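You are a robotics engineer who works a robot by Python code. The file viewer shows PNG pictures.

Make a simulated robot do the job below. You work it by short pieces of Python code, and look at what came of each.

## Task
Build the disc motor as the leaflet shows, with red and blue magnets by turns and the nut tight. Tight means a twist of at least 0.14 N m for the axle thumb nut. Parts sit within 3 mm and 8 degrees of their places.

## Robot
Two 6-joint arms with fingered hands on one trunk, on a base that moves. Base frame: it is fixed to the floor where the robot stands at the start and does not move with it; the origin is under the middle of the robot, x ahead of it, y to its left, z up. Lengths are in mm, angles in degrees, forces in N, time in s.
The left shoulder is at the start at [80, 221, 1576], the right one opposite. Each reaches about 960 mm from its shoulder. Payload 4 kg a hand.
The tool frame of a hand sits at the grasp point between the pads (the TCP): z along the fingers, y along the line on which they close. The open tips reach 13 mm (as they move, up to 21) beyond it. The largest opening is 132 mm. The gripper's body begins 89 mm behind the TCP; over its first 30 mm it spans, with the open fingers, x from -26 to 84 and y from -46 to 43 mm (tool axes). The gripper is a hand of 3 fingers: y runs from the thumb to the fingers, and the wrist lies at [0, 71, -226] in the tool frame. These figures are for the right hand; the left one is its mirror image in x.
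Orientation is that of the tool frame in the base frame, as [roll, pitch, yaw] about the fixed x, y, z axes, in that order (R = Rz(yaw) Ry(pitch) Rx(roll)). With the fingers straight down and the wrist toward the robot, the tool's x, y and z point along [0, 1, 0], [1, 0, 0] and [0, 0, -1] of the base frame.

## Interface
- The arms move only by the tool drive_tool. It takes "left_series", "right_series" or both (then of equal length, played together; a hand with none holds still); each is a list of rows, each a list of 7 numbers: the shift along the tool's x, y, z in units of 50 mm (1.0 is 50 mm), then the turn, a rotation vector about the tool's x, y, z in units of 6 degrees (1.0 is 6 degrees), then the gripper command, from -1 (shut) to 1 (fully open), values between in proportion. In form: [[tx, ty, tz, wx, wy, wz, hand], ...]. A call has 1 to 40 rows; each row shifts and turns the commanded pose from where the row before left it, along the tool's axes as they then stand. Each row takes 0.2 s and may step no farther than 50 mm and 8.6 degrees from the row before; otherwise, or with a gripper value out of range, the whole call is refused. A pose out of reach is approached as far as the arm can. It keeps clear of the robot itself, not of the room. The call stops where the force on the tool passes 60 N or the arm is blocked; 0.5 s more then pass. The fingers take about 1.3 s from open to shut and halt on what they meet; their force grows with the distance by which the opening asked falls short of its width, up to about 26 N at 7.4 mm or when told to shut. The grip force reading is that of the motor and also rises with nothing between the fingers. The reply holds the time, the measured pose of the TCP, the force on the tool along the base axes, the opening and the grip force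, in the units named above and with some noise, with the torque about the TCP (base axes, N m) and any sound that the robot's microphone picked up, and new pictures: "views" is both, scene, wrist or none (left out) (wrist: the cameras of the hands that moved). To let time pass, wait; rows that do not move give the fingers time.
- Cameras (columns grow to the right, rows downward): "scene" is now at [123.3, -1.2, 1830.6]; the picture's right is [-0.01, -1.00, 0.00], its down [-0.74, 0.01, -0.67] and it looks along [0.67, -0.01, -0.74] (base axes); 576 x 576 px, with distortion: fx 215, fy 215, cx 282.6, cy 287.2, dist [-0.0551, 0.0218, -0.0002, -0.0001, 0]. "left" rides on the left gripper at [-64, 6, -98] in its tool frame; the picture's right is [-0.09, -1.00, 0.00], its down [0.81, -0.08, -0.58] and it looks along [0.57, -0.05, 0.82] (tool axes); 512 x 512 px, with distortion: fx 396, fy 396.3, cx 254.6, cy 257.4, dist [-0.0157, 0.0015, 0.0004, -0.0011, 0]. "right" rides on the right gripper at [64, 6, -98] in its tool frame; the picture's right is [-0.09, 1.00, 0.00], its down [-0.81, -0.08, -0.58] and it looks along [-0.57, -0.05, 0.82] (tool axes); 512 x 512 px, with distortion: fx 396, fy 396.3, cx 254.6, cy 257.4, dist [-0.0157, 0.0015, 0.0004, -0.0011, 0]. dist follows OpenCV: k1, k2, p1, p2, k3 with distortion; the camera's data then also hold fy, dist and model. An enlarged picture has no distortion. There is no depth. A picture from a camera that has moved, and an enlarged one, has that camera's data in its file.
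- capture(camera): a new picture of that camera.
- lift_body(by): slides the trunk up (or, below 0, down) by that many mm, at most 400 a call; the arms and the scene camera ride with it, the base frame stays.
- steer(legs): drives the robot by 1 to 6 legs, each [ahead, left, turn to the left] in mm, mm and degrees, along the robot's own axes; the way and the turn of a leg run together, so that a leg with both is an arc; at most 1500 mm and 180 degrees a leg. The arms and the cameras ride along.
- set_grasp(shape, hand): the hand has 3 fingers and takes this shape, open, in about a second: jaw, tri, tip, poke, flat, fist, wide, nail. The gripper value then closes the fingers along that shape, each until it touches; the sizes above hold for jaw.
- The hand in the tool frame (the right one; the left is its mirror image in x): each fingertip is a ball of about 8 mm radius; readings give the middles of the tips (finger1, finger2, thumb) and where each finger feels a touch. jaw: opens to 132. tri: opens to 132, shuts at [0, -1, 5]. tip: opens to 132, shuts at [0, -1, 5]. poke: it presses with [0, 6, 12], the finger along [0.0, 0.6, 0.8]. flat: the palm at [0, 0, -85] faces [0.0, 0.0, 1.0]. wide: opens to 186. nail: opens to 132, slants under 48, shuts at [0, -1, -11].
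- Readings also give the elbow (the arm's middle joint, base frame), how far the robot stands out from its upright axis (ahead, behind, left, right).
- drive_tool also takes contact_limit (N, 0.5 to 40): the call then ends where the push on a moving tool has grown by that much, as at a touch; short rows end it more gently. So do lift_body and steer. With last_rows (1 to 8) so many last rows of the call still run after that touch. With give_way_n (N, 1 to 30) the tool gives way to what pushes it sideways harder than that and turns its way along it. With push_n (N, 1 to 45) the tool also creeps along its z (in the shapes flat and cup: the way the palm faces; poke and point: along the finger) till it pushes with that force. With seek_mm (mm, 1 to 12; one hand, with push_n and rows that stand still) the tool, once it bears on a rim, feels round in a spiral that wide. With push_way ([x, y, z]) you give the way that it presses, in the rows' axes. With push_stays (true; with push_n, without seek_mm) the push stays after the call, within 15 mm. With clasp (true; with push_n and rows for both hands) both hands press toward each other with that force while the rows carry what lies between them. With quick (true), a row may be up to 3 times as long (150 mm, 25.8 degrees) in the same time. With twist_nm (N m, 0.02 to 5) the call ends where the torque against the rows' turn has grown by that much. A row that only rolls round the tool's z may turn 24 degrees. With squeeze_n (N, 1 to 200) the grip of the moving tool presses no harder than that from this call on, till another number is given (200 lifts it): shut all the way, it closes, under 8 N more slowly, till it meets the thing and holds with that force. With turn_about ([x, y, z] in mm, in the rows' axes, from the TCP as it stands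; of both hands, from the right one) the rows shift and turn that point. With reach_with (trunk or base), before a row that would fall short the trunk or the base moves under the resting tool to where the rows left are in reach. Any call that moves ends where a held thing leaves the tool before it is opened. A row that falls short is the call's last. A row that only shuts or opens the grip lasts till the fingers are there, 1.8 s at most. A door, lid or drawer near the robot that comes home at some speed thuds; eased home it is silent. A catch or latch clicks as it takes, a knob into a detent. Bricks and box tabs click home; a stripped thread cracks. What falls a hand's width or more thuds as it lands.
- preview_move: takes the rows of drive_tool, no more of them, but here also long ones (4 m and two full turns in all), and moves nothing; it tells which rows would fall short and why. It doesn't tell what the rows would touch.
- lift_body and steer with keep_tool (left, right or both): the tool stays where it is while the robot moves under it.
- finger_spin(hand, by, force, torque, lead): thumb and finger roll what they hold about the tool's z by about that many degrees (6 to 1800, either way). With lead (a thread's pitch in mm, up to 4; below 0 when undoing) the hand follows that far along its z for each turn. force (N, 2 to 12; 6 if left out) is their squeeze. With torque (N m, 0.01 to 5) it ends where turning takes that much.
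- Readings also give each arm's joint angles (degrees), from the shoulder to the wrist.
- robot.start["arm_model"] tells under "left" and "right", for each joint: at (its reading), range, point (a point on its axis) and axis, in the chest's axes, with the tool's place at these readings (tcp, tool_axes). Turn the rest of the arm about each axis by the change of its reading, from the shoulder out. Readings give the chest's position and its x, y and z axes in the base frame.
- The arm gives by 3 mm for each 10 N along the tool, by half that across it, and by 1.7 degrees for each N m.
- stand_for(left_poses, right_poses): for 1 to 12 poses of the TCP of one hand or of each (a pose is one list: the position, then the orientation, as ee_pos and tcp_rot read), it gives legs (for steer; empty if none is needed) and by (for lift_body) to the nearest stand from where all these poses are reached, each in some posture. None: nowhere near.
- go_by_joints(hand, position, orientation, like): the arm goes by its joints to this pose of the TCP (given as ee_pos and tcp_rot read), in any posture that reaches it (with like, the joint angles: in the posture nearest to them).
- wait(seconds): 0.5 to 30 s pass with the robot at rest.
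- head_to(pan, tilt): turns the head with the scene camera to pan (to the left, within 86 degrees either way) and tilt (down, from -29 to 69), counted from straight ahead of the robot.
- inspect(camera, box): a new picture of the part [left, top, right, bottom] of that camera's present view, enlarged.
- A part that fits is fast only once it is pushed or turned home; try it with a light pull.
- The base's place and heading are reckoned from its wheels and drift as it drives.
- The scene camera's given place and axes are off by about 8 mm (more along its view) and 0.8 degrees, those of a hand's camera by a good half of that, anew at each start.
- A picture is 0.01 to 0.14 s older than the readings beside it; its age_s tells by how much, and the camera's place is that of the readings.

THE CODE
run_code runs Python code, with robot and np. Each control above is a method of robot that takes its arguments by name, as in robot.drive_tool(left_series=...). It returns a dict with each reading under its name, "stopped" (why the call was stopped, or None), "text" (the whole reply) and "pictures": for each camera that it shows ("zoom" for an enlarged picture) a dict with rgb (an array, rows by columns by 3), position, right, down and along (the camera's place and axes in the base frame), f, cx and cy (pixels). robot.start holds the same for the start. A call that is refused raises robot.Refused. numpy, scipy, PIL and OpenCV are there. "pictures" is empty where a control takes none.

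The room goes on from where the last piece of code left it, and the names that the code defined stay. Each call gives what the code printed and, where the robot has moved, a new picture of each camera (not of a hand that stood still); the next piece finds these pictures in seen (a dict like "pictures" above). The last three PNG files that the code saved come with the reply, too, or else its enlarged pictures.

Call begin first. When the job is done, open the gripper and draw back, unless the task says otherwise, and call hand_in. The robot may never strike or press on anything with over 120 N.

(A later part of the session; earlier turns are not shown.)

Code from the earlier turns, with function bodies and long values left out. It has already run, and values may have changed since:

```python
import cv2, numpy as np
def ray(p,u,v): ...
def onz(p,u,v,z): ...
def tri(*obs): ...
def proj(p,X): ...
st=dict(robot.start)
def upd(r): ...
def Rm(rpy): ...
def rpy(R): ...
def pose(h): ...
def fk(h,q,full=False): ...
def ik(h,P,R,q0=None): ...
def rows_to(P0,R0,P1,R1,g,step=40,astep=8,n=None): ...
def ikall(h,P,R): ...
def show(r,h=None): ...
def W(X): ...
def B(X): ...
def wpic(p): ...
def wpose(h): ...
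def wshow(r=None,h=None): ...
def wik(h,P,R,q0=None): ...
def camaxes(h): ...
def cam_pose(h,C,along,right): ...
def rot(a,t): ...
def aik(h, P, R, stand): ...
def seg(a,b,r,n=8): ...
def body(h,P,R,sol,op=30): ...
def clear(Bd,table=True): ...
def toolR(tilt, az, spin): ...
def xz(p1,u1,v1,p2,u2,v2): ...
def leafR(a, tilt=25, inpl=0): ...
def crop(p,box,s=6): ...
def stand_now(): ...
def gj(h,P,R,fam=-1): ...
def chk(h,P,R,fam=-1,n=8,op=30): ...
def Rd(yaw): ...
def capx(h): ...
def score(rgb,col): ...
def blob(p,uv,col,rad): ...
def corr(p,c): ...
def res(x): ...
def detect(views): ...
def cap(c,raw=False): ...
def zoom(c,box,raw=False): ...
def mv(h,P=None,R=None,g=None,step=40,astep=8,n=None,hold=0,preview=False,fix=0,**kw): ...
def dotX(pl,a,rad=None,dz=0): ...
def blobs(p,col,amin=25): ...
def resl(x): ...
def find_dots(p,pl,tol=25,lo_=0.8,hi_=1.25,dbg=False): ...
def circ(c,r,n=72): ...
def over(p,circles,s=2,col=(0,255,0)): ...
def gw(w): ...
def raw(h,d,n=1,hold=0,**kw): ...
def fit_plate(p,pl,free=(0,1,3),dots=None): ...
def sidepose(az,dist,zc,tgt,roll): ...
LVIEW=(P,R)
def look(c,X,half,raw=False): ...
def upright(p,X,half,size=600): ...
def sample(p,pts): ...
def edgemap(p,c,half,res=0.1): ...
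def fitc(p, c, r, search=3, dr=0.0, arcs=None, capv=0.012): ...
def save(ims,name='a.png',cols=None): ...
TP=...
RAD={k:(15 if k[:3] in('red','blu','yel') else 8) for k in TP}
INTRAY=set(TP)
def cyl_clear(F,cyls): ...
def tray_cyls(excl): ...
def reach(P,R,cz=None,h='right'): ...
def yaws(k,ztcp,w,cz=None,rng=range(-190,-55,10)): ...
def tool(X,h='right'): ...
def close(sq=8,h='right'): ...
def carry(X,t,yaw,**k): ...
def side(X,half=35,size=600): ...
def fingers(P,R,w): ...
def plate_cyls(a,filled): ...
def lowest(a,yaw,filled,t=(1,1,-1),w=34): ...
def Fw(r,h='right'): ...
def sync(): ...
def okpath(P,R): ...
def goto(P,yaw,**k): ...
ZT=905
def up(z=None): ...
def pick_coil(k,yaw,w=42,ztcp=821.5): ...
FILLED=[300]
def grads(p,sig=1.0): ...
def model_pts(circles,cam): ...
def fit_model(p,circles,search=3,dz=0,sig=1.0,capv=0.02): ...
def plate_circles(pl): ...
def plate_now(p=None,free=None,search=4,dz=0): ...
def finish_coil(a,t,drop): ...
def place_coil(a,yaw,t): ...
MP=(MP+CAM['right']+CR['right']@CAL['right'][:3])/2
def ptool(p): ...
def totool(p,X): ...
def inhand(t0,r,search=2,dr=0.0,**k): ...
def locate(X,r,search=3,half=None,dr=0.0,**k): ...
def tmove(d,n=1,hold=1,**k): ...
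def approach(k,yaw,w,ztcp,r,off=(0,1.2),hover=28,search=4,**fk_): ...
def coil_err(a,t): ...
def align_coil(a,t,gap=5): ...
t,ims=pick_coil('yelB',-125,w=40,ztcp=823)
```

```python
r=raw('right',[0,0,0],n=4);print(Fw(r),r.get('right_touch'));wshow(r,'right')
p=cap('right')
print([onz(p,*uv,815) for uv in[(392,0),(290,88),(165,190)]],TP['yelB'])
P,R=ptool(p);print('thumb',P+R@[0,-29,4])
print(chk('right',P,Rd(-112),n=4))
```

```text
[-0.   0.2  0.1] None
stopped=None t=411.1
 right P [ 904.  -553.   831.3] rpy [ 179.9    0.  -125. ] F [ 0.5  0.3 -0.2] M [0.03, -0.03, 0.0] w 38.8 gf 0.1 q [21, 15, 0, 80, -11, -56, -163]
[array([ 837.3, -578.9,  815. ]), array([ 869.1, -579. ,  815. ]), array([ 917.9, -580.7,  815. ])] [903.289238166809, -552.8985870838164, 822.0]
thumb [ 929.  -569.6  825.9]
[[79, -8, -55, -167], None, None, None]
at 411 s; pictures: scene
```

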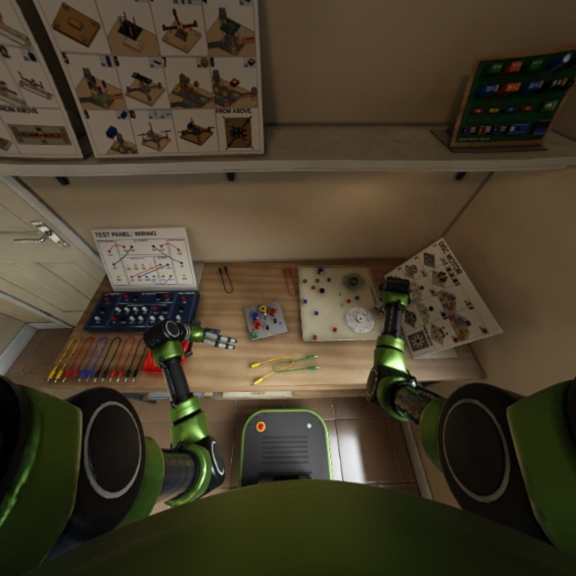

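```python
raw('right',[0,0,8],n=2)
mv('right',R=Rd(-120.5),g=gw(35),hold=3)
c,rr,sc,z=locate(TP['yelB'],15,3);t=totool(z,c);print(t,st['right_grip_width'])
tmove([t[0]-0,t[1]+0.5,0],hold=2)
c,rr,sc,z=locate(c,15,3);t=totool(z,c);print(t)
r=tmove(t-[0,-0.5,0.5],n=6,contact_limit=3);print(r['stopped'])
c,rr,sc,z=locate(c,15,3);t=totool(z,c);print(t)
```

```text
[-0.8  1.1 18.4] 32.8
[ 1.4 -1.1 17.1]
None
[-0.1  0.5  1.4]
at 415 s; pictures: scene, right, 631_zoom.png, 634_zoom.png, 637_zoom.png
```

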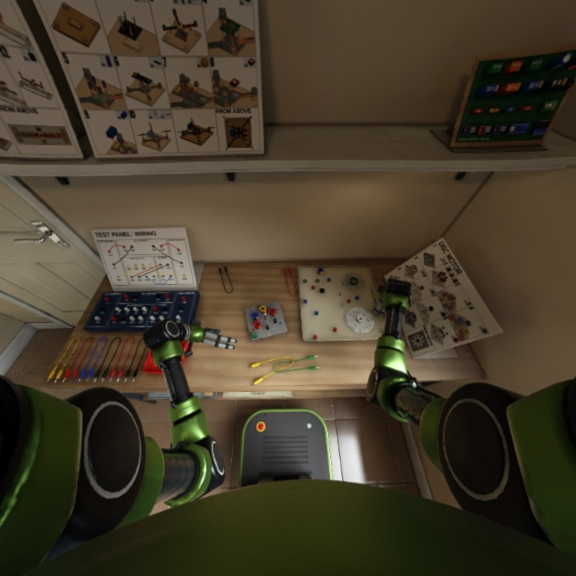

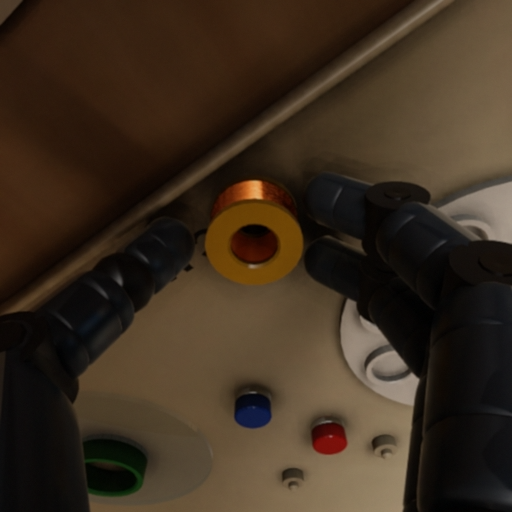

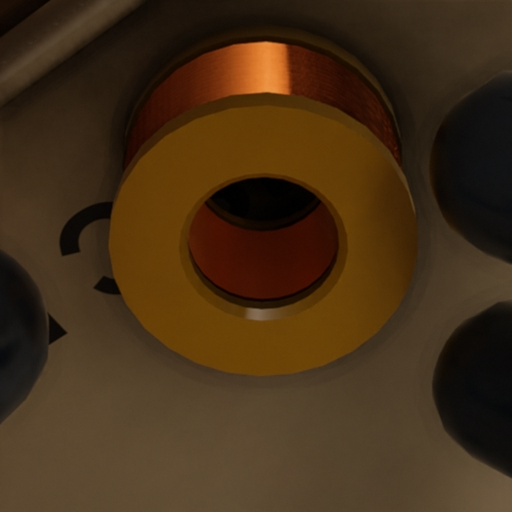

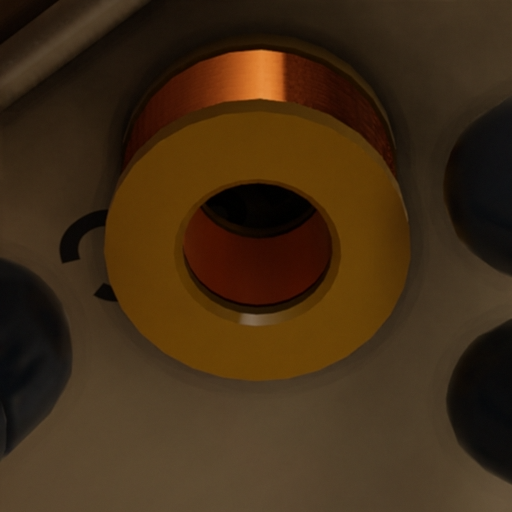

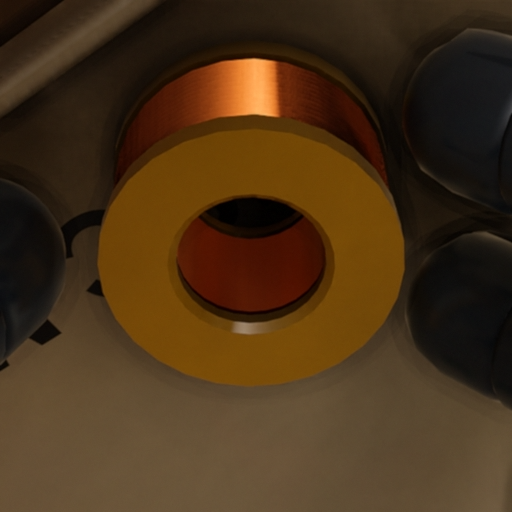

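```python
close(8);raw('right',[0,0,12],n=3);raw('right',[0,10,25],n=2);up();INTRAY.discard('yelB')
t,rr,sc,z,c=inhand(t,15,4,dr=0.6);print('in hand',t,round(rr,2),round(sc,2));assert sc>0.7 and abs(rr-15)<0.45
save([over(z,[(c,rr),(c-[0,0,20],rr)],1)],'b.png')
print([(y,lowest(180,y,FILLED,t)) for y in(-150,-140,-130,-120,-110,-105,-100)])
goto([870,-300,ZT],-130)
save(place_coil(180,-112,t))
```

```text
closed w 22.2 f 8.5 tips [[12.7, 18.8, 4.2], [-12.2, 18.5, 5.1], [-0.9, -18.9, 4.5]] touch [[9.0, 14.3, 4.6], [-8.4, 14.3, 5.2], [-0.8, -12.9, 4.4]] F [0.  0.1 0.4]
in hand [-0.6  0.7  1.4] 15.07 0.97
[(-150, np.float64(12.0)), (-140, np.float64(8.0)), (-130, np.float64(7.0)), (-120, np.float64(3.0)), (-110, np.float64(0.0)), (-105, np.float64(0.0)), (-100, np.float64(0.0))]
drop 6
[859.6 -43.1 811.6  13.5  68. ] 0.51 0.2
 err [ 1.9  0.3 14.9] t [-0.8  0.6  1.4]
 err [-0.1 -1.5  5.5] t [-0.7  0.6  1.4]
 err [0.1 0.4 5.6] t [-0.7  0.6  1.4]
after stopped in row 7 (right hand): the force [ 0.3  0.3 -5.7] [ 1.2  2.3 -1.4]
[859.7 -43.1 811.6  13.5  68. ] 0.74 0.26
at 437 s; pictures: scene, right, b.png, a.png
```

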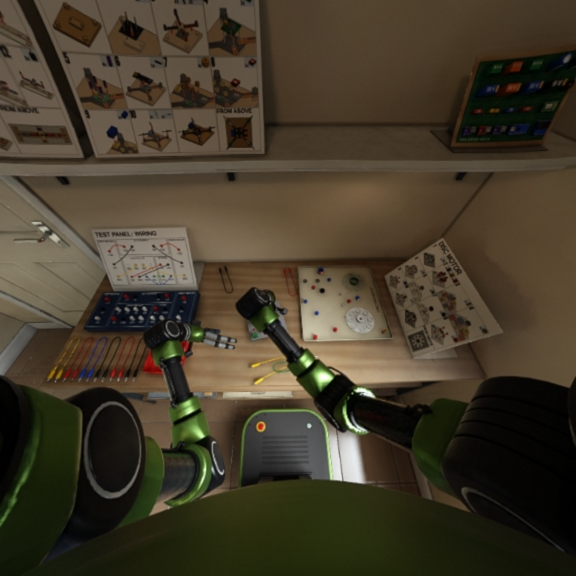

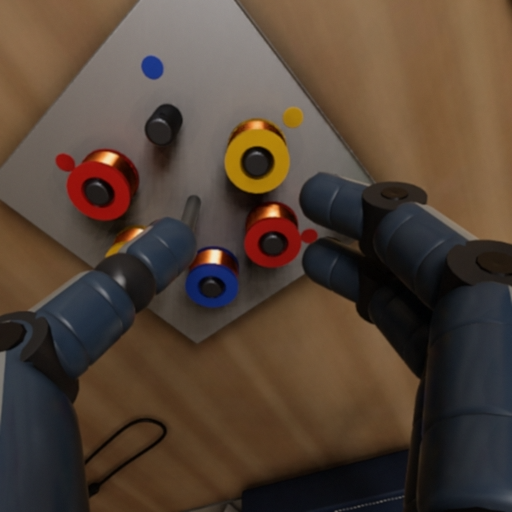

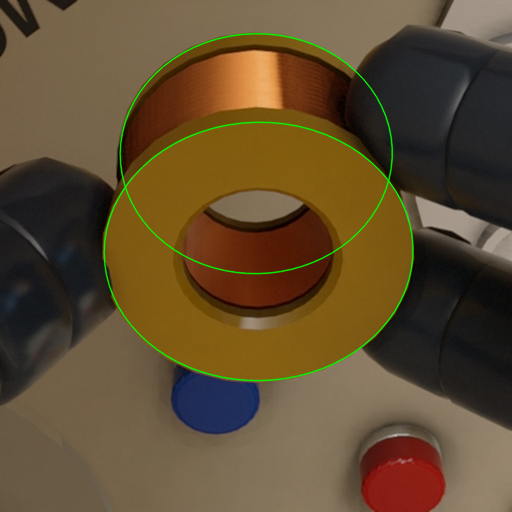

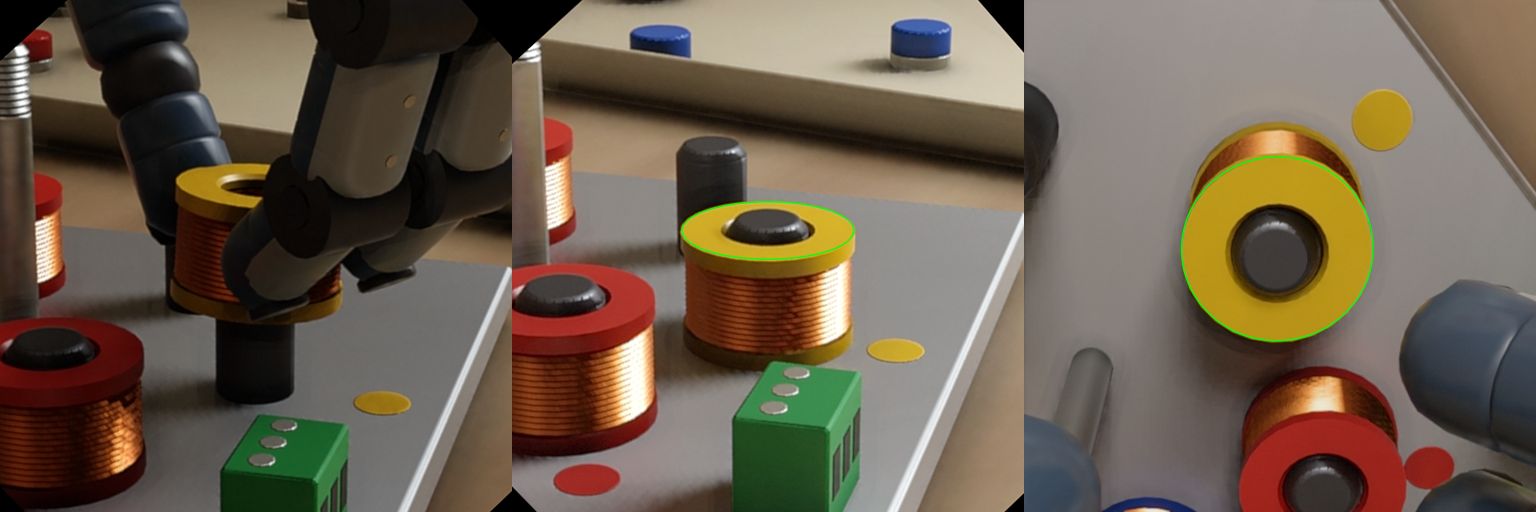

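```python
def tray_cyls(excl):
    c={k:(*TP[k],RAD[k]) for k in INTRAY if k!=excl}
    if 'hub' in c: c['disc']=(*TP['hub'][:2],811,62)
    if 'cover' in c: c['cdisc']=(*TP['cover'][:2],805,60)
    for i,(x,y) in enumerate([(978,-393),(926,-396),(867,-396)]):c['peg%d'%i]=(x,y,814,6)
    for t in np.linspace(0,1,80):
        for j,(x,y) in enumerate([(757+400*t,-199),(757+400*t,-581),(757,-199-384*t),(1157,-199-384*t)]): c['rim%d'%j+'_%.2f'%t]=(x,y,817,2)
    return c
for cz in(1418,1370,1330,1290):
    print('chest',cz,'left',reach(*LVIEW,cz,'left'))
    for k in('bear1','bear2','b1','cover','nut','r1'):
        print('  ',k,[(y,c,q) for y,c,n,q in yaws(k,818,32,cz)])
    print('   plate',[(z,[y for y in range(-170,-55,10) if reach([860,-42,z],Rd(y),cz) is not None]) for z in(880,930)])
    for th in(15,20,25,30):
        o=[]
        for yaw in(180,-165,-150):
            R=Rm([0,-th,0])@Rd(yaw);P=np.array([1126,-315,820.]);q=reach(P,R,cz)
            if q is not None:o.append((yaw,int(q[3]),cyl_clear(fingers(P,R,38),tray_cyls('bluB'))))
        if o:print('   bluB tilt',th,o)
```

```text
chest 1418 left [  25.8  -10.9    0.   114.3   22.5  -83.5 -134.9]
   bear1 [(-120, 1.6, 16), (-110, -0.8, 26), (-100, -1.5, 31)]
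   bear2 [(-100, 4.6, 22), (-90, 8.5, 26)]
   b1 [(-120, 15.4, 18), (-110, 13.2, 26), (-100, 14.0, 29)]
   cover [(-120, 37.2, 24), (-110, 35.2, 27)]
   nut [(-170, 1.6, 31), (-160, 5.9, 39), (-150, 10.1, 45), (-140, 14.6, 50), (-130, 19.2, 54), (-120, 23.9, 57), (-110, 24.7, 59), (-100, 21.1, 60)]
   r1 [(-150, 8.6, 25), (-140, 5.6, 35), (-130, 3.7, 41), (-120, 3.3, 45), (-110, 4.3, 49), (-100, 6.7, 51)]
   plate [(880, [-170, -160, -150, -140, -130, -120, -110, -100, -90, -80, -70]), (930, [-160, -150, -140, -130, -120, -110, -100, -90, -80, -70])]
chest 1370 left [  25.8   -9.4    0.   121.1   22.4  -91.2 -131.8]
   bear1 [(-140, -1.5, 29), (-130, -0.2, 36), (-120, 1.6, 41), (-110, -0.8, 45), (-100, -1.5, 47)]
   bear2 [(-130, -6.7, 27), (-120, -4.3, 35), (-110, -0.2, 40), (-100, 4.6, 43), (-90, 8.5, 45)]
   b1 [(-150, 5.3, 16), (-140, 8.0, 31), (-130, 12.0, 37), (-120, 15.4, 42), (-110, 13.2, 45), (-100, 14.0, 46)]
   cover [(-150, 52.5, 29), (-140, 47.1, 36), (-130, 41.3, 41), (-120, 37.2, 44), (-110, 35.2, 45)]
   nut [(-190, -2.8, 33), (-180, -1.8, 41), (-170, 1.6, 47), (-160, 5.9, 52), (-150, 10.1, 57), (-140, 14.6, 61), (-130, 19.2, 64), (-120, 23.9, 66), (-110, 24.7, 68), (-100, 21.1, 69)]
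   r1 [(-170, 8.9, 28), (-160, 12.3, 38), (-150, 8.6, 44), (-140, 5.6, 50), (-130, 3.7, 54), (-120, 3.3, 57), (-110, 4.3, 60), (-100, 6.7, 61)]
   plate [(880, [-160, -150, -140, -130, -120, -110, -100, -90, -80, -70]), (930, [-150, -140, -130, -120, -110, -100, -90, -80, -70])]
   bluB tilt 20 [(-150, 23, (5.5, 'rim3_0.37'))]
   bluB tilt 25 [(-165, 21, (11.5, 'rim3_0.37')), (-150, 34, (6.1, 'rim3_0.37'))]
   bluB tilt 30 [(180, 21, (7.3, 'rim3_0.23')), (-165, 32, (11.6, 'rim3_0.37')), (-150, 39, (6.1, 'bear1'))]
chest 1330 left [  25.8   -7.3    0.   126.1   22.6  -97.8 -129. ]
   bear1 [(-160, 2.4, 24), (-150, -0.8, 35), (-140, -1.5, 42), (-130, -0.2, 47), (-120, 1.6, 51), (-110, -0.8, 54), (-100, -1.5, 55)]
   bear2 [(-150, -8.3, 24), (-140, -8.3, 35), (-130, -6.7, 41), (-120, -4.3, 46), (-110, -0.2, 50), (-100, 4.6, 52), (-90, 8.5, 53)]
   b1 [(-160, 4.8, 28), (-150, 5.3, 37), (-140, 8.0, 43), (-130, 12.0, 48), (-120, 15.4, 51), (-110, 13.2, 54), (-100, 14.0, 55)]
   cover [(-170, 54.9, 26), (-160, 54.1, 36), (-150, 52.5, 42), (-140, 47.1, 47), (-130, 41.3, 50), (-120, 37.2, 53), (-110, 35.2, 54)]
   nut [(-190, -2.8, 45), (-180, -1.8, 51), (-170, 1.6, 56), (-160, 5.9, 60), (-150, 10.1, 64), (-140, 14.6, 68), (-130, 19.2, 70), (-120, 23.9, 73), (-110, 24.7, 75), (-100, 21.1, 76)]
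   r1 [(-190, 0.7, 22), (-180, 4.5, 34), (-170, 8.9, 42), (-160, 12.3, 48), (-150, 8.6, 53), (-140, 5.6, 58), (-130, 3.7, 61), (-120, 3.3, 64), (-110, 4.3, 67), (-100, 6.7, 68)]
   plate [(880, [-150, -140, -130, -120, -110, -100, -90, -80, -70]), (930, [-140, -130, -120, -110, -100, -90, -80, -70])]
   bluB tilt 15 [(-150, 31, (5.2, 'rim3_0.37'))]
   bluB tilt 20 [(-165, 31, (11.5, 'rim3_0.37')), (-150, 40, (5.5, 'rim3_0.37'))]
   bluB tilt 25 [(180, 31, (7.0, 'rim3_0.23')), (-165, 40, (11.5, 'rim3_0.37')), (-150, 46, (6.1, 'rim3_0.37'))]
   bluB tilt 30 [(180, 40, (7.3, 'rim3_0.23')), (-165, 46, (11.6, 'rim3_0.37')), (-150, 50, (6.1, 'bear1'))]
chest 1290 left [  25.8   -4.2    0.   130.5   23.1 -104.6 -126.1]
   bear1 [(-170, 6.6, 29), (-160, 2.4, 38), (-150, -0.8, 45), (-140, -1.5, 50), (-130, -0.2, 55), (-120, 1.6, 58), (-110, -0.8, 60), (-100, -1.5, 62)]
   bear2 [(-160, -8.3, 28), (-150, -8.3, 38), (-140, -8.3, 45), (-130, -6.7, 50), (-120, -4.3, 54), (-110, -0.2, 57), (-100, 4.6, 59), (-90, 8.5, 60)]
   b1 [(-170, 6.0, 32), (-160, 4.8, 40), (-150, 5.3, 47), (-140, 8.0, 51), (-130, 12.0, 55), (-120, 15.4, 58), (-110, 13.2, 60), (-100, 14.0, 61)]
   cover [(-180, 54.2, 30), (-170, 54.9, 39), (-160, 54.1, 46), (-150, 52.5, 51), (-140, 47.1, 55), (-130, 41.3, 57), (-120, 37.2, 59), (-110, 35.2, 61)]
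   nut [(-180, -1.8, 58), (-170, 1.6, 62), (-160, 5.9, 66), (-150, 10.1, 70), (-140, 14.6, 73), (-130, 19.2, 76), (-120, 23.9, 78), (-110, 24.7, 80), (-100, 21.1, 81)]
   r1 [(-190, 0.7, 37), (-180, 4.5, 44), (-170, 8.9, 50), (-160, 12.3, 55), (-150, 8.6, 60), (-140, 5.6, 64), (-130, 3.7, 67), (-120, 3.3, 70), (-110, 4.3, 72), (-100, 6.7, 74)]
   plate [(880, [-140, -130, -120, -110, -100, -90, -80, -70]), (930, [-130, -120, -110, -100, -90, -80, -70])]
   bluB tilt 15 [(-165, 33, (11.6, 'rim3_0.37')), (-150, 43, (5.2, 'rim3_0.37'))]
   bluB tilt 20 [(180, 33, (6.8, 'rim3_0.23')), (-165, 43, (11.5, 'rim3_0.37')), (-150, 50, (5.5, 'rim3_0.37'))]
   bluB tilt 25 [(180, 43, (7.0, 'rim3_0.23')), (-165, 49, (11.5, 'rim3_0.37')), (-150, 55, (6.1, 'rim3_0.37'))]
   bluB tilt 30 [(180, 49, (7.3, 'rim3_0.23')), (-165, 54, (11.6, 'rim3_0.37')), (-150, 59, (6.1, 'bear1'))]
at 437 s; pictures: none, as the robot has not moved
```

```python
goto([950,-300,985],-130)
r=upd(robot.lift_body(by=-68,keep_tool='left'));wshow(r);print(stand_now())
RB=Rm([0,-22,0])@Rd(-162)
X=np.array(TP['bluB'])
print(reach(X,RB),reach(X+[0,0,40],RB))
goto(X+[-20,0,70],RB,g=gw(38))
mv('right',X+[0,0,32],RB,hold=2)
c,rr,sc,z=locate(X,15,4,dr=0.6);print(c,rr,sc,totool(z,c));save([over(z,[(c,rr),(c-[0,0,20],rr)],1)])
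```

```text
stopped=None t=441.8
 left P [744.4 105.5 899.2] rpy [138.4 -29.6 -20.7] F [0.  0.  0.1] M [-0.02, 0.01, 0.03] w 130.6 gf 0.0 q [26, -9, 0, 124, 22, -95, -131]
 right P [ 948.8 -301.8  915.3] rpy [-180.     0.1 -130.1] F [ 0.3 -0.6  0. ] M [0.0, 0.01, 0.03] w 32.4 gf 0.0 q [-10, 23, 0, 95, -29, -89, -137]
(318.1650484527825, -119.94582920234693, -0.30000000000000426, 1350.1)
[ -8.8  48.2   0.   29.4 -51.2 -59.9 -71.8] [ -8.8  44.7   0.   42.9 -47.3 -66.4 -80.3]
[1126.5 -316.3  820. ] 15.239608515636348 0.8892950358856913 [ 8.4  4.9 29.6]
at 445 s; pictures: scene, right, a.png
```

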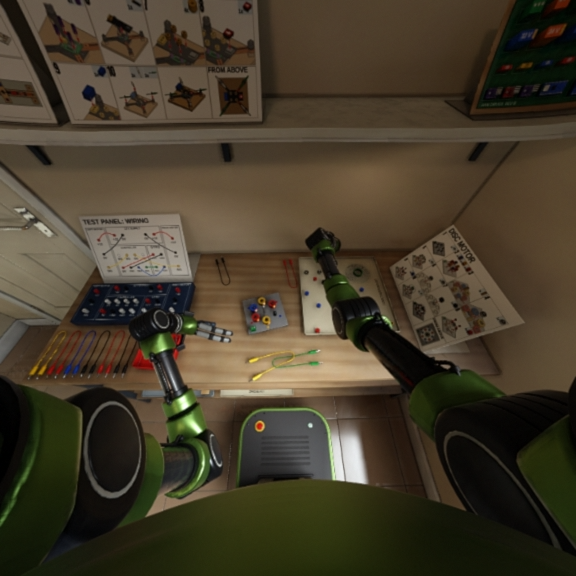

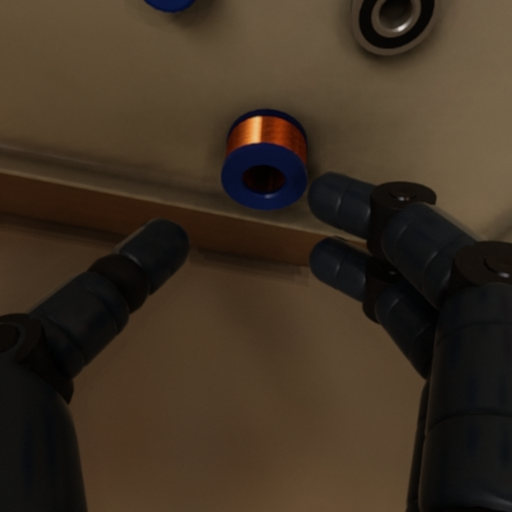

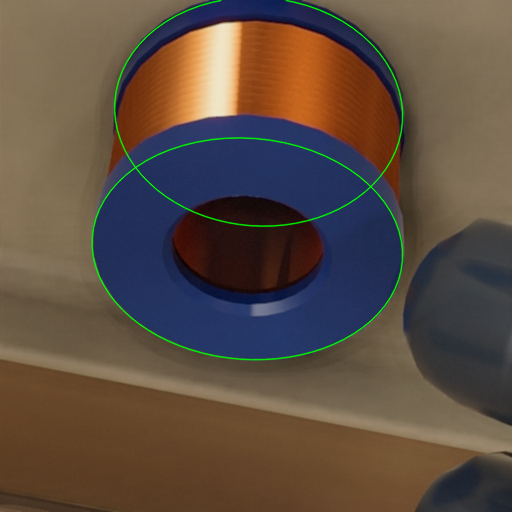

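```python
X=np.array([1124.8,-316.4,821.4]);TP['bluB']=X.tolist()
for cz in(1350,1310,1280):
  print(cz,reach(*LVIEW,cz,'left'))
  for yaw in(-165,-155):
    for th in(10,14,18,22):
        R=Rd(yaw)@Rm([0,-th,0]);P=X+[0,0,-6.5]-R@[0,1.2,4.7];q=reach(P,R,cz)
        if q is not None: print('  ',yaw,th,R[:,2],int(q[3]),cyl_clear(fingers(P,R,36),tray_cyls('bluB')))
```

```text
1350 [  25.8   -8.4    0.   123.7   22.4  -94.4 -130.4]
   -165 18 [ 0.3  0.1 -1. ] 19 (13.6, 'rim3_0.38')
   -165 22 [ 0.4  0.1 -0.9] 33 (13.7, 'rim3_0.38')
   -155 18 [ 0.3  0.1 -1. ] 30 (9.1, 'rim3_0.38')
   -155 22 [ 0.3  0.2 -0.9] 38 (9.1, 'rim3_0.37')
1310 [  25.8   -5.9    0.   128.4   22.8 -101.2 -127.6]
   -165 14 [ 0.2  0.1 -1. ] 26 (13.6, 'rim3_0.38')
   -165 18 [ 0.3  0.1 -1. ] 37 (13.6, 'rim3_0.38')
   -165 22 [ 0.4  0.1 -0.9] 45 (13.7, 'rim3_0.38')
   -155 10 [ 0.2  0.1 -1. ] 20 (8.5, 'rim3_0.38')
   -155 14 [ 0.2  0.1 -1. ] 35 (8.8, 'rim3_0.38')
   -155 18 [ 0.3  0.1 -1. ] 43 (9.1, 'rim3_0.38')
   -155 22 [ 0.3  0.2 -0.9] 48 (9.1, 'rim3_0.37')
1280 [  25.8   -3.3    0.   131.5   23.4 -106.4 -125.3]
   -165 10 [ 0.2  0.  -1. ] 22 (13.5, 'rim3_0.38')
   -165 14 [ 0.2  0.1 -1. ] 36 (13.6, 'rim3_0.38')
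   -165 18 [ 0.3  0.1 -1. ] 44 (13.6, 'rim3_0.38')
   -165 22 [ 0.4  0.1 -0.9] 51 (13.7, 'rim3_0.38')
   -155 10 [ 0.2  0.1 -1. ] 33 (8.5, 'rim3_0.38')
   -155 14 [ 0.2  0.1 -1. ] 42 (8.8, 'rim3_0.38')
   -155 18 [ 0.3  0.1 -1. ] 49 (9.1, 'rim3_0.38')
   -155 22 [ 0.3  0.2 -0.9] 54 (9.1, 'rim3_0.37')
at 445 s; pictures: none, as the robot has not moved
```

```python
RB=Rd(-158)@Rm([0,-11,0])
mv('right',X+[-15,0,50]);mv('right',[1060,-316,930],RB)
r=upd(robot.lift_body(by=-65,keep_tool='left'));wshow(r)
goal=RB.T@np.array([0,0,6.5])+[0,1.2,4.7];print(goal)
mv('right',X-RB@goal+[0,0,30],RB,hold=2)
def wgoal(c,z,goal,R): 
    P,R_=ptool(z);return c-(P+R_@goal)
c,rr,sc,z=locate(X,15,4);d=wgoal(c,z,goal,RB);print(d,sc)
raw('right',d+[0,0,16],n=2,hold=2)
c,rr,sc,z=locate(c,15,3);d=wgoal(c,z,goal,RB);print(d,sc)
raw('right',[d[0],d[1],0],hold=1)
r=raw('right',[0,0,d[2]],n=5,hold=1,contact_limit=3);print(r['stopped'])
c,rr,sc,z=locate(c,15,3,dr=0.5);d=wgoal(c,z,goal,RB);print(d,rr,sc);save([over(z,[(c,rr)],1)])
```

```text
stopped=None t=448.3
 left P [744.4 104.3 899.4] rpy [138.4 -29.6 -20.7] F [ 0.5  0.8 -1.1] M [0.03, 0.02, 0.05] w 130.6 gf 0.0 q [26, -4, 0, 132, 23, -106, -126]
 right P [1065.  -316.6  864.8] rpy [ 179.8   11.  -157.8] F [ 0.1 -1.   0.5] M [-0.01, 0.0, 0.02] w 37.3 gf 0.0 q [-7, 39, 0, 69, -36, -86, -106]
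[-1.2  1.2 -1.7]
[  0.1  -0.6 -31.4] 0.9202238981287614
[ -0.1   0.1 -14.1] 0.8791721650742278
stopped in row 6 (right hand): the force on the tool changed by as much as was asked; the commanded pose now lies on the row's line, as far along as the tool got
[ 0.3 -0.5 -1.8] 15.128567980218072 0.8440566551044254
at 454 s; pictures: scene, right, a.png
```

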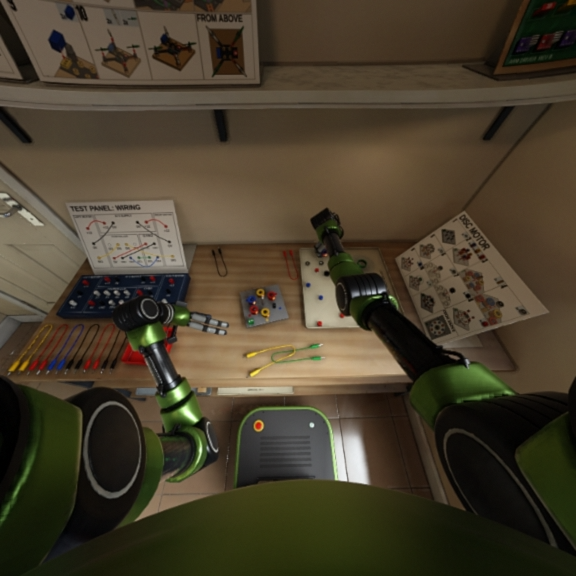

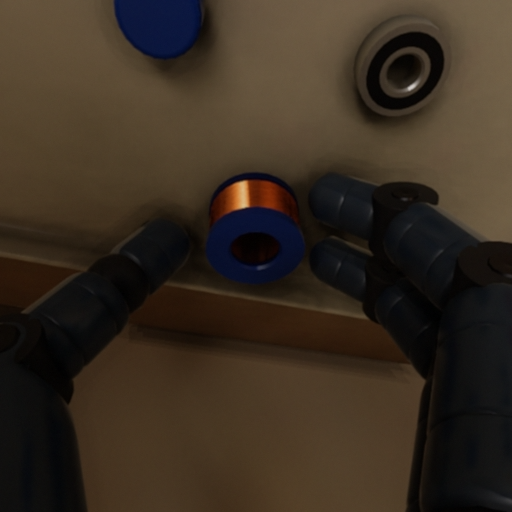

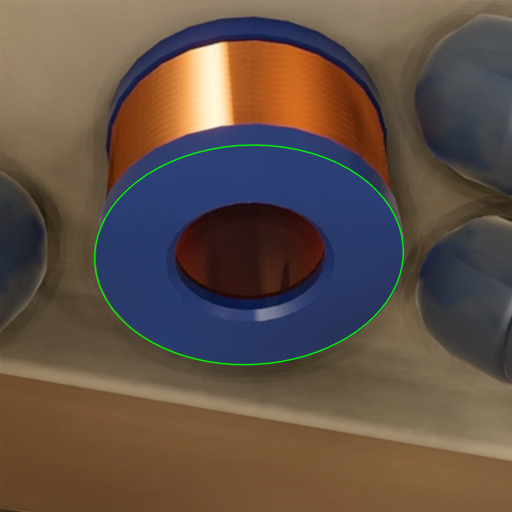

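```python
close(8);P1,R1=wpose('right');raw('right',[0,0,12],n=3);raw('right',[-5,0,25],n=2,hold=2)
t=totool(z,c);t,rr,sc,z,c=inhand(t,15,4,dr=0.6);print(t,rr,sc);save([over(z,[(c,rr),(c-[0,0,20],rr)],1)],'b.png')
Rn=Rm([0,0,30])@RB
print(chk('right',[935,-320,860],Rn))
mv('right',[935,-320,P1[2]+37],Rn,step=20)
r=mv('right',[935,-320,P1[2]+6],Rn,step=10)
r=raw('right',[0,0,-9],n=6,contact_limit=2.5);print(r['stopped']);wshow(r,'right')
t,rr,sc,z,c=inhand(t,15,4,dr=0.6);print(c,rr,sc);save([over(z,[(c,rr),(c-[0,0,20],rr)],1)])
```

```text
closed w 23.2 f 8.0 tips [[12.2, 21.5, 4.5], [-12.6, 18.6, 5.4], [0.2, -19.3, 2.9]] touch [[8.1, 16.5, 4.6], [-7.2, 13.5, 4.0], [1.8, -11.6, 3.9]] F [ 0.8 -0.6  0.3]
[-1.3  1.4  0.1] 15.204760002087086 0.8841837193842229
[[56, -35, -79, -106], [66, -33, -80, -111], [74, -31, -81, -117], [81, -28, -82, -121], [88, -26, -82, -126], [93, -24, -83, -130], [99, -21, -83, -134], [104, -19, -84, -138]]
None
stopped=None t=464.2
 right P [ 935.6 -321.6  820.9] rpy [ 179.7   10.9 -128.2] F [ 0.2 -0.9  0.9] M [-0.01, 0.07, -0.02] w 24.2 gf 7.9 q [-4, 14, 0, 101, -19, -78, -137]
[ 935.6 -320.1  822. ] 15.317128137530718 0.9167196371378827
at 464 s; pictures: scene, right, b.png, a.png
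```

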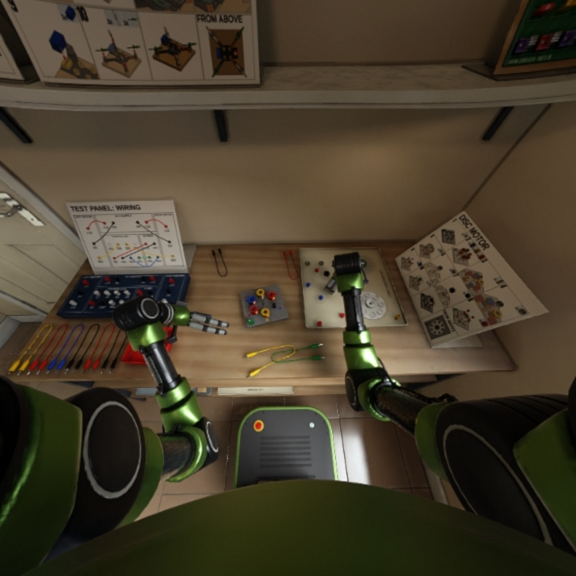

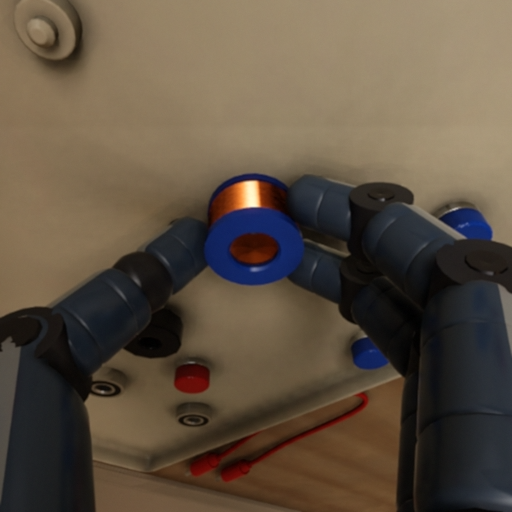

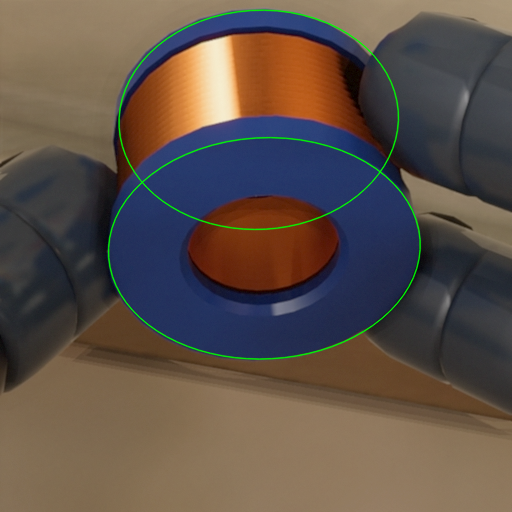

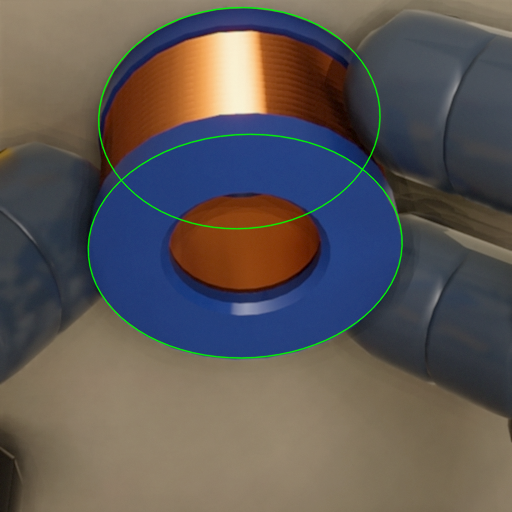

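```python
mv('right',g=gw(42),n=1,hold=3);raw('right',[0,0,20],n=4);TP['bluB']=[935.5,-320.3,821.5]
mv('right',[935,-320,865],Rd(-135))
r=upd(robot.lift_body(by=75,keep_tool='left'));print(stand_now());wshow(r)
print(yaws('bluB',822,42))
t,ims=pick_coil('bluB',-135,ztcp=822.5);save(ims,'b.png')
print([(y,lowest(240,y,FILLED,t)) for y in(-150,-145,-140,-135,-130,-90,-80)])
save(place_coil(240,-138,t))
```

```text
(318.1650484527825, -119.94582920234693, -0.30000000000000426, 1359.9)
stopped=None t=470.5
 left P [744.4 105.2 898.2] rpy [138.4 -29.6 -20.7] F [-0.6  0.2 -0.6] M [0.02, 0.01, 0.0] w 130.6 gf 0.0 q [26, -9, 0, 123, 22, -93, -131]
 right P [ 937.  -319.6  940.5] rpy [-180.     0.3 -134.6] F [ 0.3  0.1 -0.4] M [-0.02, 0.05, 0.03] w 41.7 gf 0.1 q [-8, 22, 0, 99, -30, -93, -136]
[(-180, 23.0, 'b4', 70), (-170, 16.3, 'b4', 73), (-160, 11.6, 'b4', 76), (-150, 9.9, 'b4', 79), (-140, 11.4, 'b4', 82), (-130, 10.8, 'b4', 84), (-120, 10.0, 'b4', 86), (-110, 12.4, 'b4', 88), (-100, 17.6, 'b4', 88)]
hover [ 0.3  0.6 28.6] 0.98
near [-0.2  2.4 15.6] 0.99
down [-0.5  1.3 -0.7] 0.98
closed w 22.7 f 5.8 tips [[11.6, 18.9, 7.1], [-12.3, 19.9, 5.1], [-0.2, -20.3, 4.4]] touch [[6.9, 13.7, 4.5], [-7.9, 13.9, 5.1], [-0.1, -13.9, 4.0]] F [ 0.4 -0.2 -0.3]
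in hand [-0.7  0.2 -0.7] 14.87 0.97
[(-150, np.float64(16.0)), (-145, np.float64(16.0)), (-140, np.float64(14.0)), (-135, np.float64(14.0)), (-130, np.float64(15.0)), (-90, np.float64(14.0)), (-80, np.float64(15.0))]
drop 13.0
[858.4 -42.9 811.6  13.5  68. ] 0.43 0.16
 err [-0.9  1.3 11.1] t [-0.7 -0.  -0.7]
 err [0.5 0.1 3.8] t [-0.7  0.  -0.7]
after None [-0.4 -0.3 -9.5] [ 1.1  0.9 -0.1]
[857.3 -43.2 811.6  13.5  68. ] 0.65 0.22
at 493 s; pictures: scene, right, b.png, a.png
```

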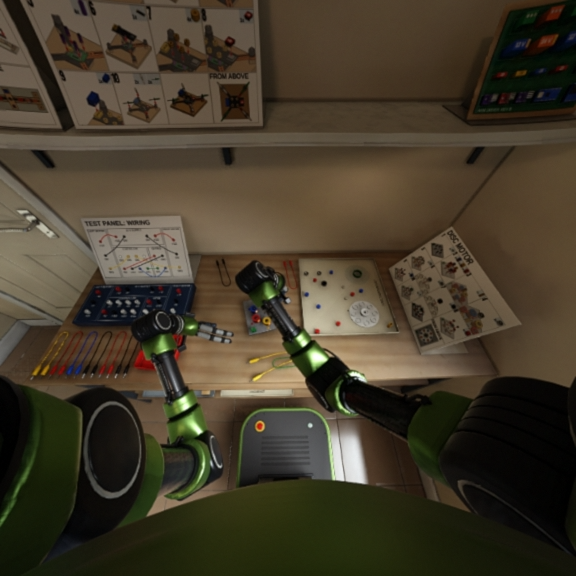

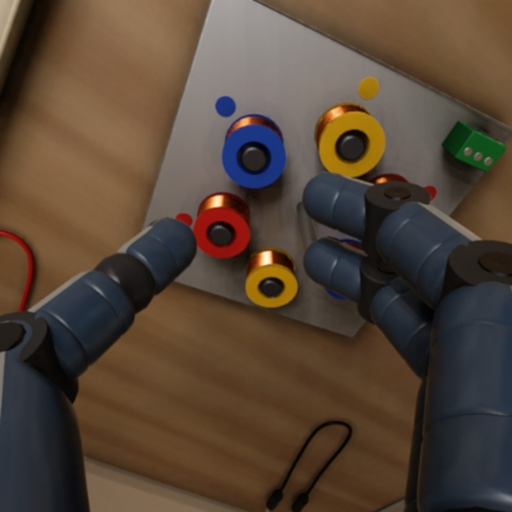

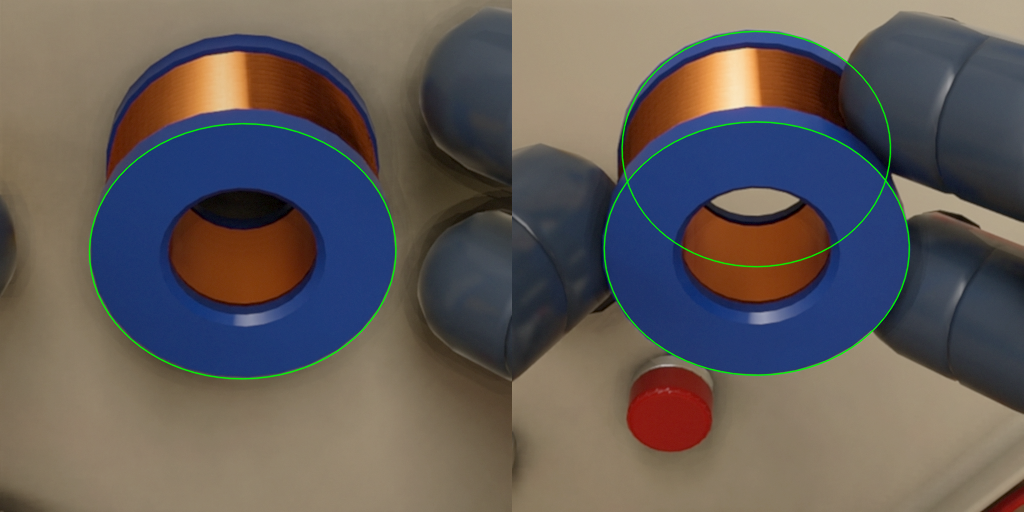

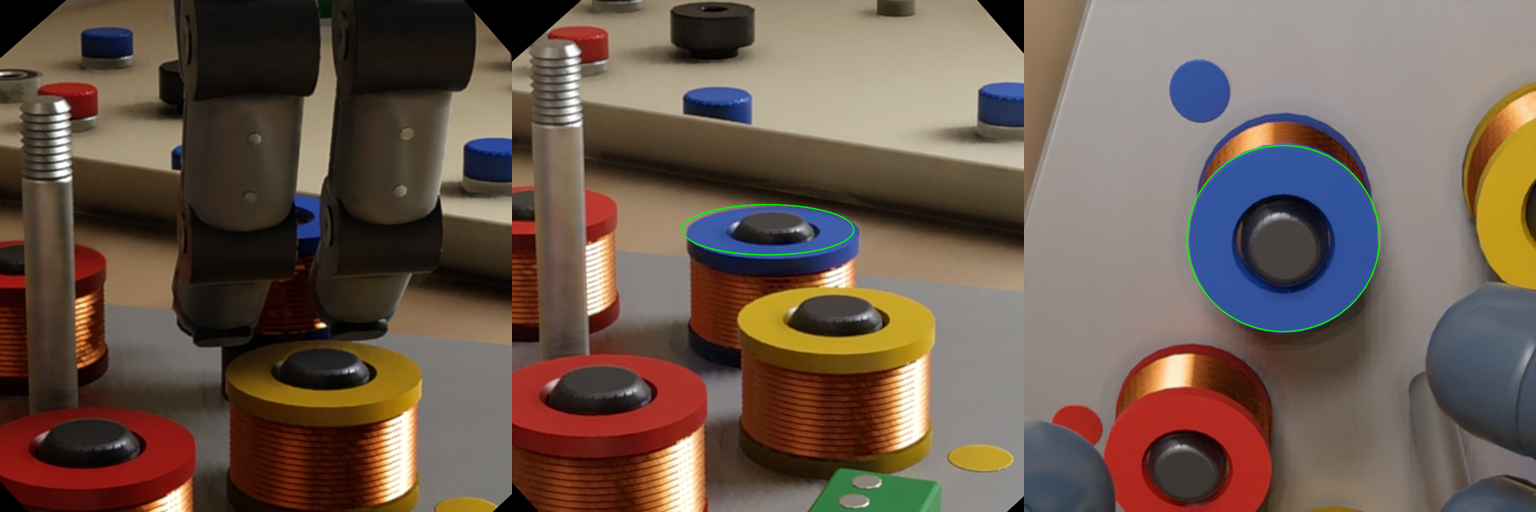

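```python
print(yaws('sleeve',826,24))
goto([840,-400,890],-135,g=gw(26))
goto([792,-550,875],-138,hold=2)
za=look('right',[792,-550,818],24)
mv('right',[800,-535,855],Rd(-150),hold=2)
zb=look('right',[792,-550,818],24)
save([za['rgb'],zb['rgb']])
```

```text
[(-190, 0.2, 'rim1_0.08', 97), (-180, -0.1, 'rim1_0.09', 99), (-170, 0.3, 'rim1_0.10', 101), (-160, 1.1, 'rim1_0.10', 103), (-150, 2.4, 'rim1_0.11', 105), (-140, 1.1, 'rim2_0.89', 106), (-130, -0.1, 'rim2_0.90', 107)]
at 499 s; pictures: scene, right, a.png
```

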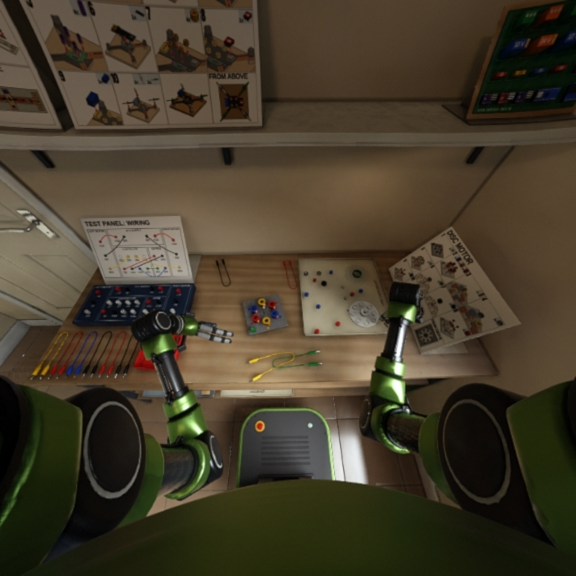

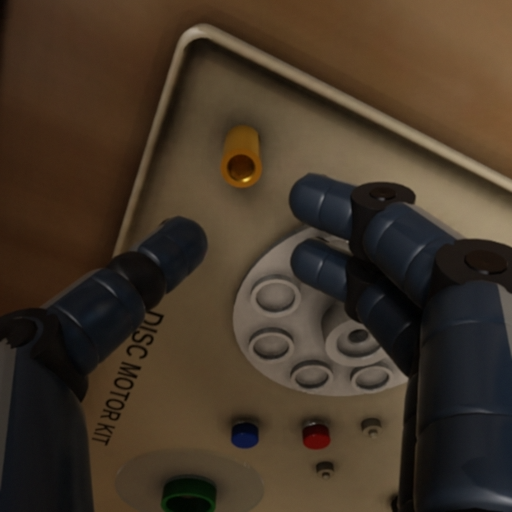

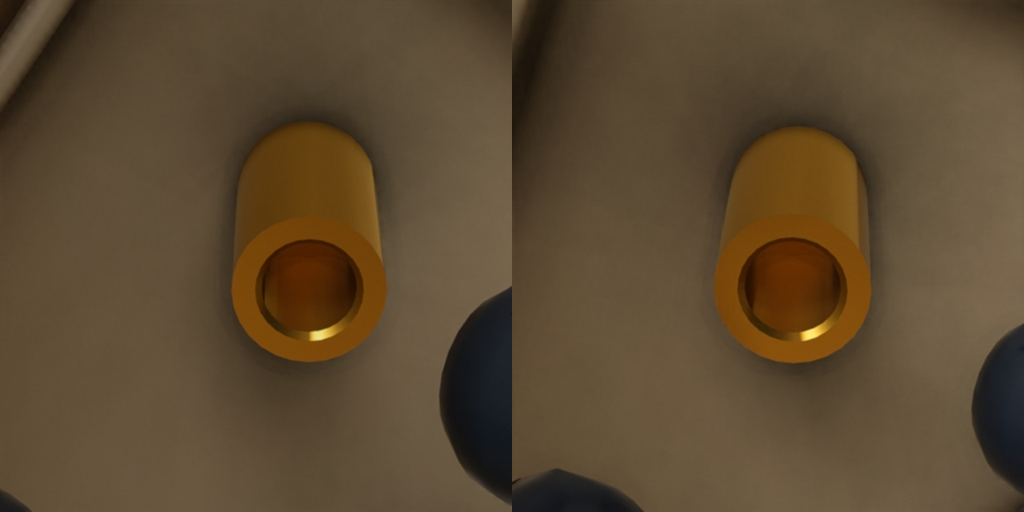

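```python
np.set_printoptions(precision=2)
for zz_,top,bot in[(za,(309,289),(306,186)),(zb,(793-512,289),(798-512,190))]:
    for h in(826,828,830):
        c,rr,sc=fitc(zz_,onz(zz_,*top,h),7,search=1,dr=0.8)
        v=(zz_['position']-c)[:2];a=np.degrees(np.arctan2(v[1],v[0]))
        b,rb,sb=fitc(zz_,[c[0],c[1],802],rr,search=2,arcs=[(a-75,a+75)])
        print(h,c,round(rr,2),round(sc,2),'bottom-top',b-c,round(sb,2))
np.set_printoptions(precision=1)
```

```text
826 [ 788.98 -546.14  826.  ] 7.01 0.96 bottom-top [ -0.52  -0.16 -24.  ] 0.98
828 [ 788.3  -546.69  828.  ] 6.91 0.96 bottom-top [  0.03   0.33 -26.  ] 0.98
830 [ 787.68 -547.25  830.  ] 6.85 0.96 bottom-top [  0.6    0.84 -28.  ] 0.98
826 [ 790.97 -547.72  826.  ] 7.0 0.97 bottom-top [ -0.34  -0.05 -24.  ] 0.99
828 [ 790.22 -548.    828.  ] 6.91 0.97 bottom-top [  0.29   0.19 -26.  ] 0.99
830 [ 789.44 -548.29  830.  ] 6.79 0.97 bottom-top [  0.91   0.44 -28.  ] 0.99
at 499 s; pictures: none, as the robot has not moved
```

```python
TP['sleeve']=[789.6,-547.2,827];RAD['sleeve']=7
ims,t,r=approach('sleeve',-155,22,827,7,off=(0,2.0),search=3)
for i in range(3):
    if abs(t[0])<0.4: break
    tmove([t[0],0,0],hold=2);c,rr,sc,z=locate(TP['sleeve'],7,2.6);t=totool(z,c);print(t)
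save(ims)
```

```text
hover [-0.3 -0.5 25.8] 0.97
near [-0.4  2.3 15. ] 0.97
down [0.5 1.3 3. ] 0.97
[0.6 1.1 0.2]
[0.8 1.2 0.6]
[-1.1  1.7  1.5]
at 504 s; pictures: scene, right, a.png
```

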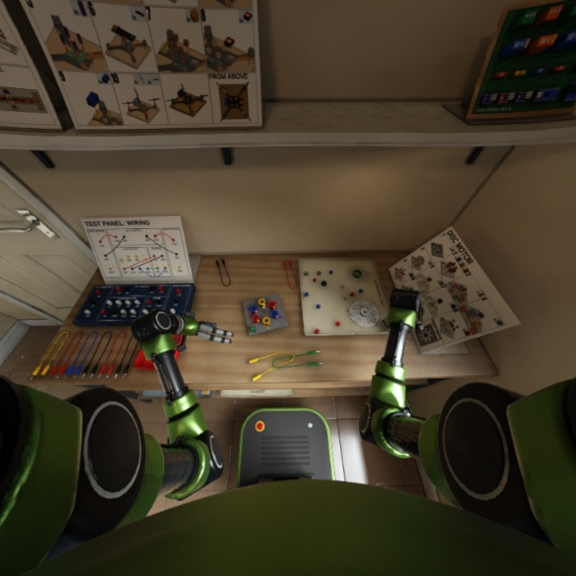

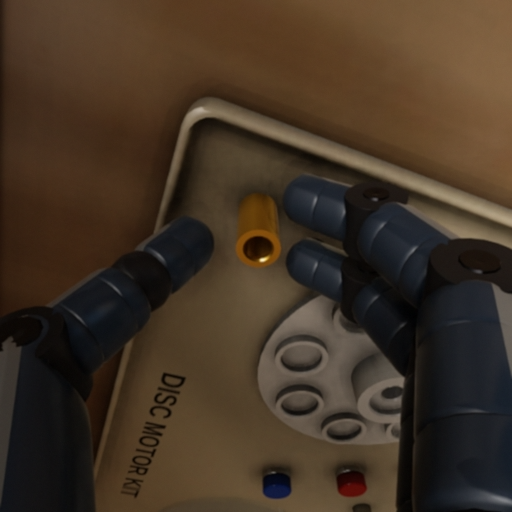

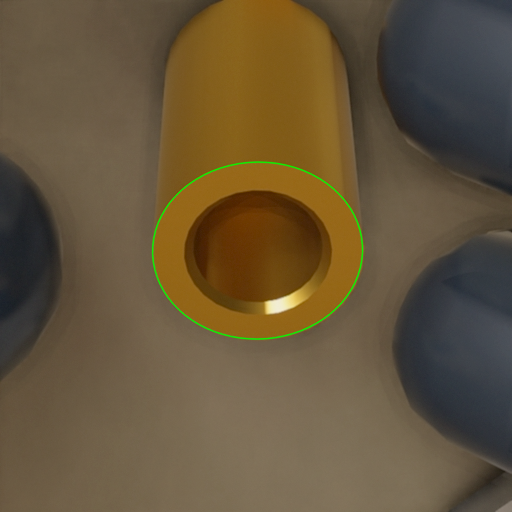

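```python
def atz(t,zt): 
    d=np.array(t)-MP;return MP+d*(zt-MP[2])/d[2]
tips=np.mean([sync()['right_fingertips'] for i in range(8)],0);print(tips)
z=look('right',TP['sleeve'],30);P,R=ptool(z)
im=over(z,[],2)
for tp in tips:
    X=P+R@tp;v=X-z['position'];v/=np.linalg.norm(v);a=np.cross(v,[0,0,1]);a/=np.linalg.norm(a);b=np.cross(v,a);th=np.linspace(0,6.283,60)
    uv=(proj(z,X+8*(np.cos(th)[:,None]*a+np.sin(th)[:,None]*b))+.5)*2-.5
    cv2.polylines(im,[np.round(uv*16).astype(np.int32)],True,(0,255,0),1,cv2.LINE_AA,4)
save([im]);print(atz(t,1.3))
```

```text
[[ 12.3  18.7   5.2]
 [-11.7  19.3   4.7]
 [ -0.7 -19.2   4.1]]
[-1.   1.7  1.3]
at 508 s; pictures: scene, a.png
```

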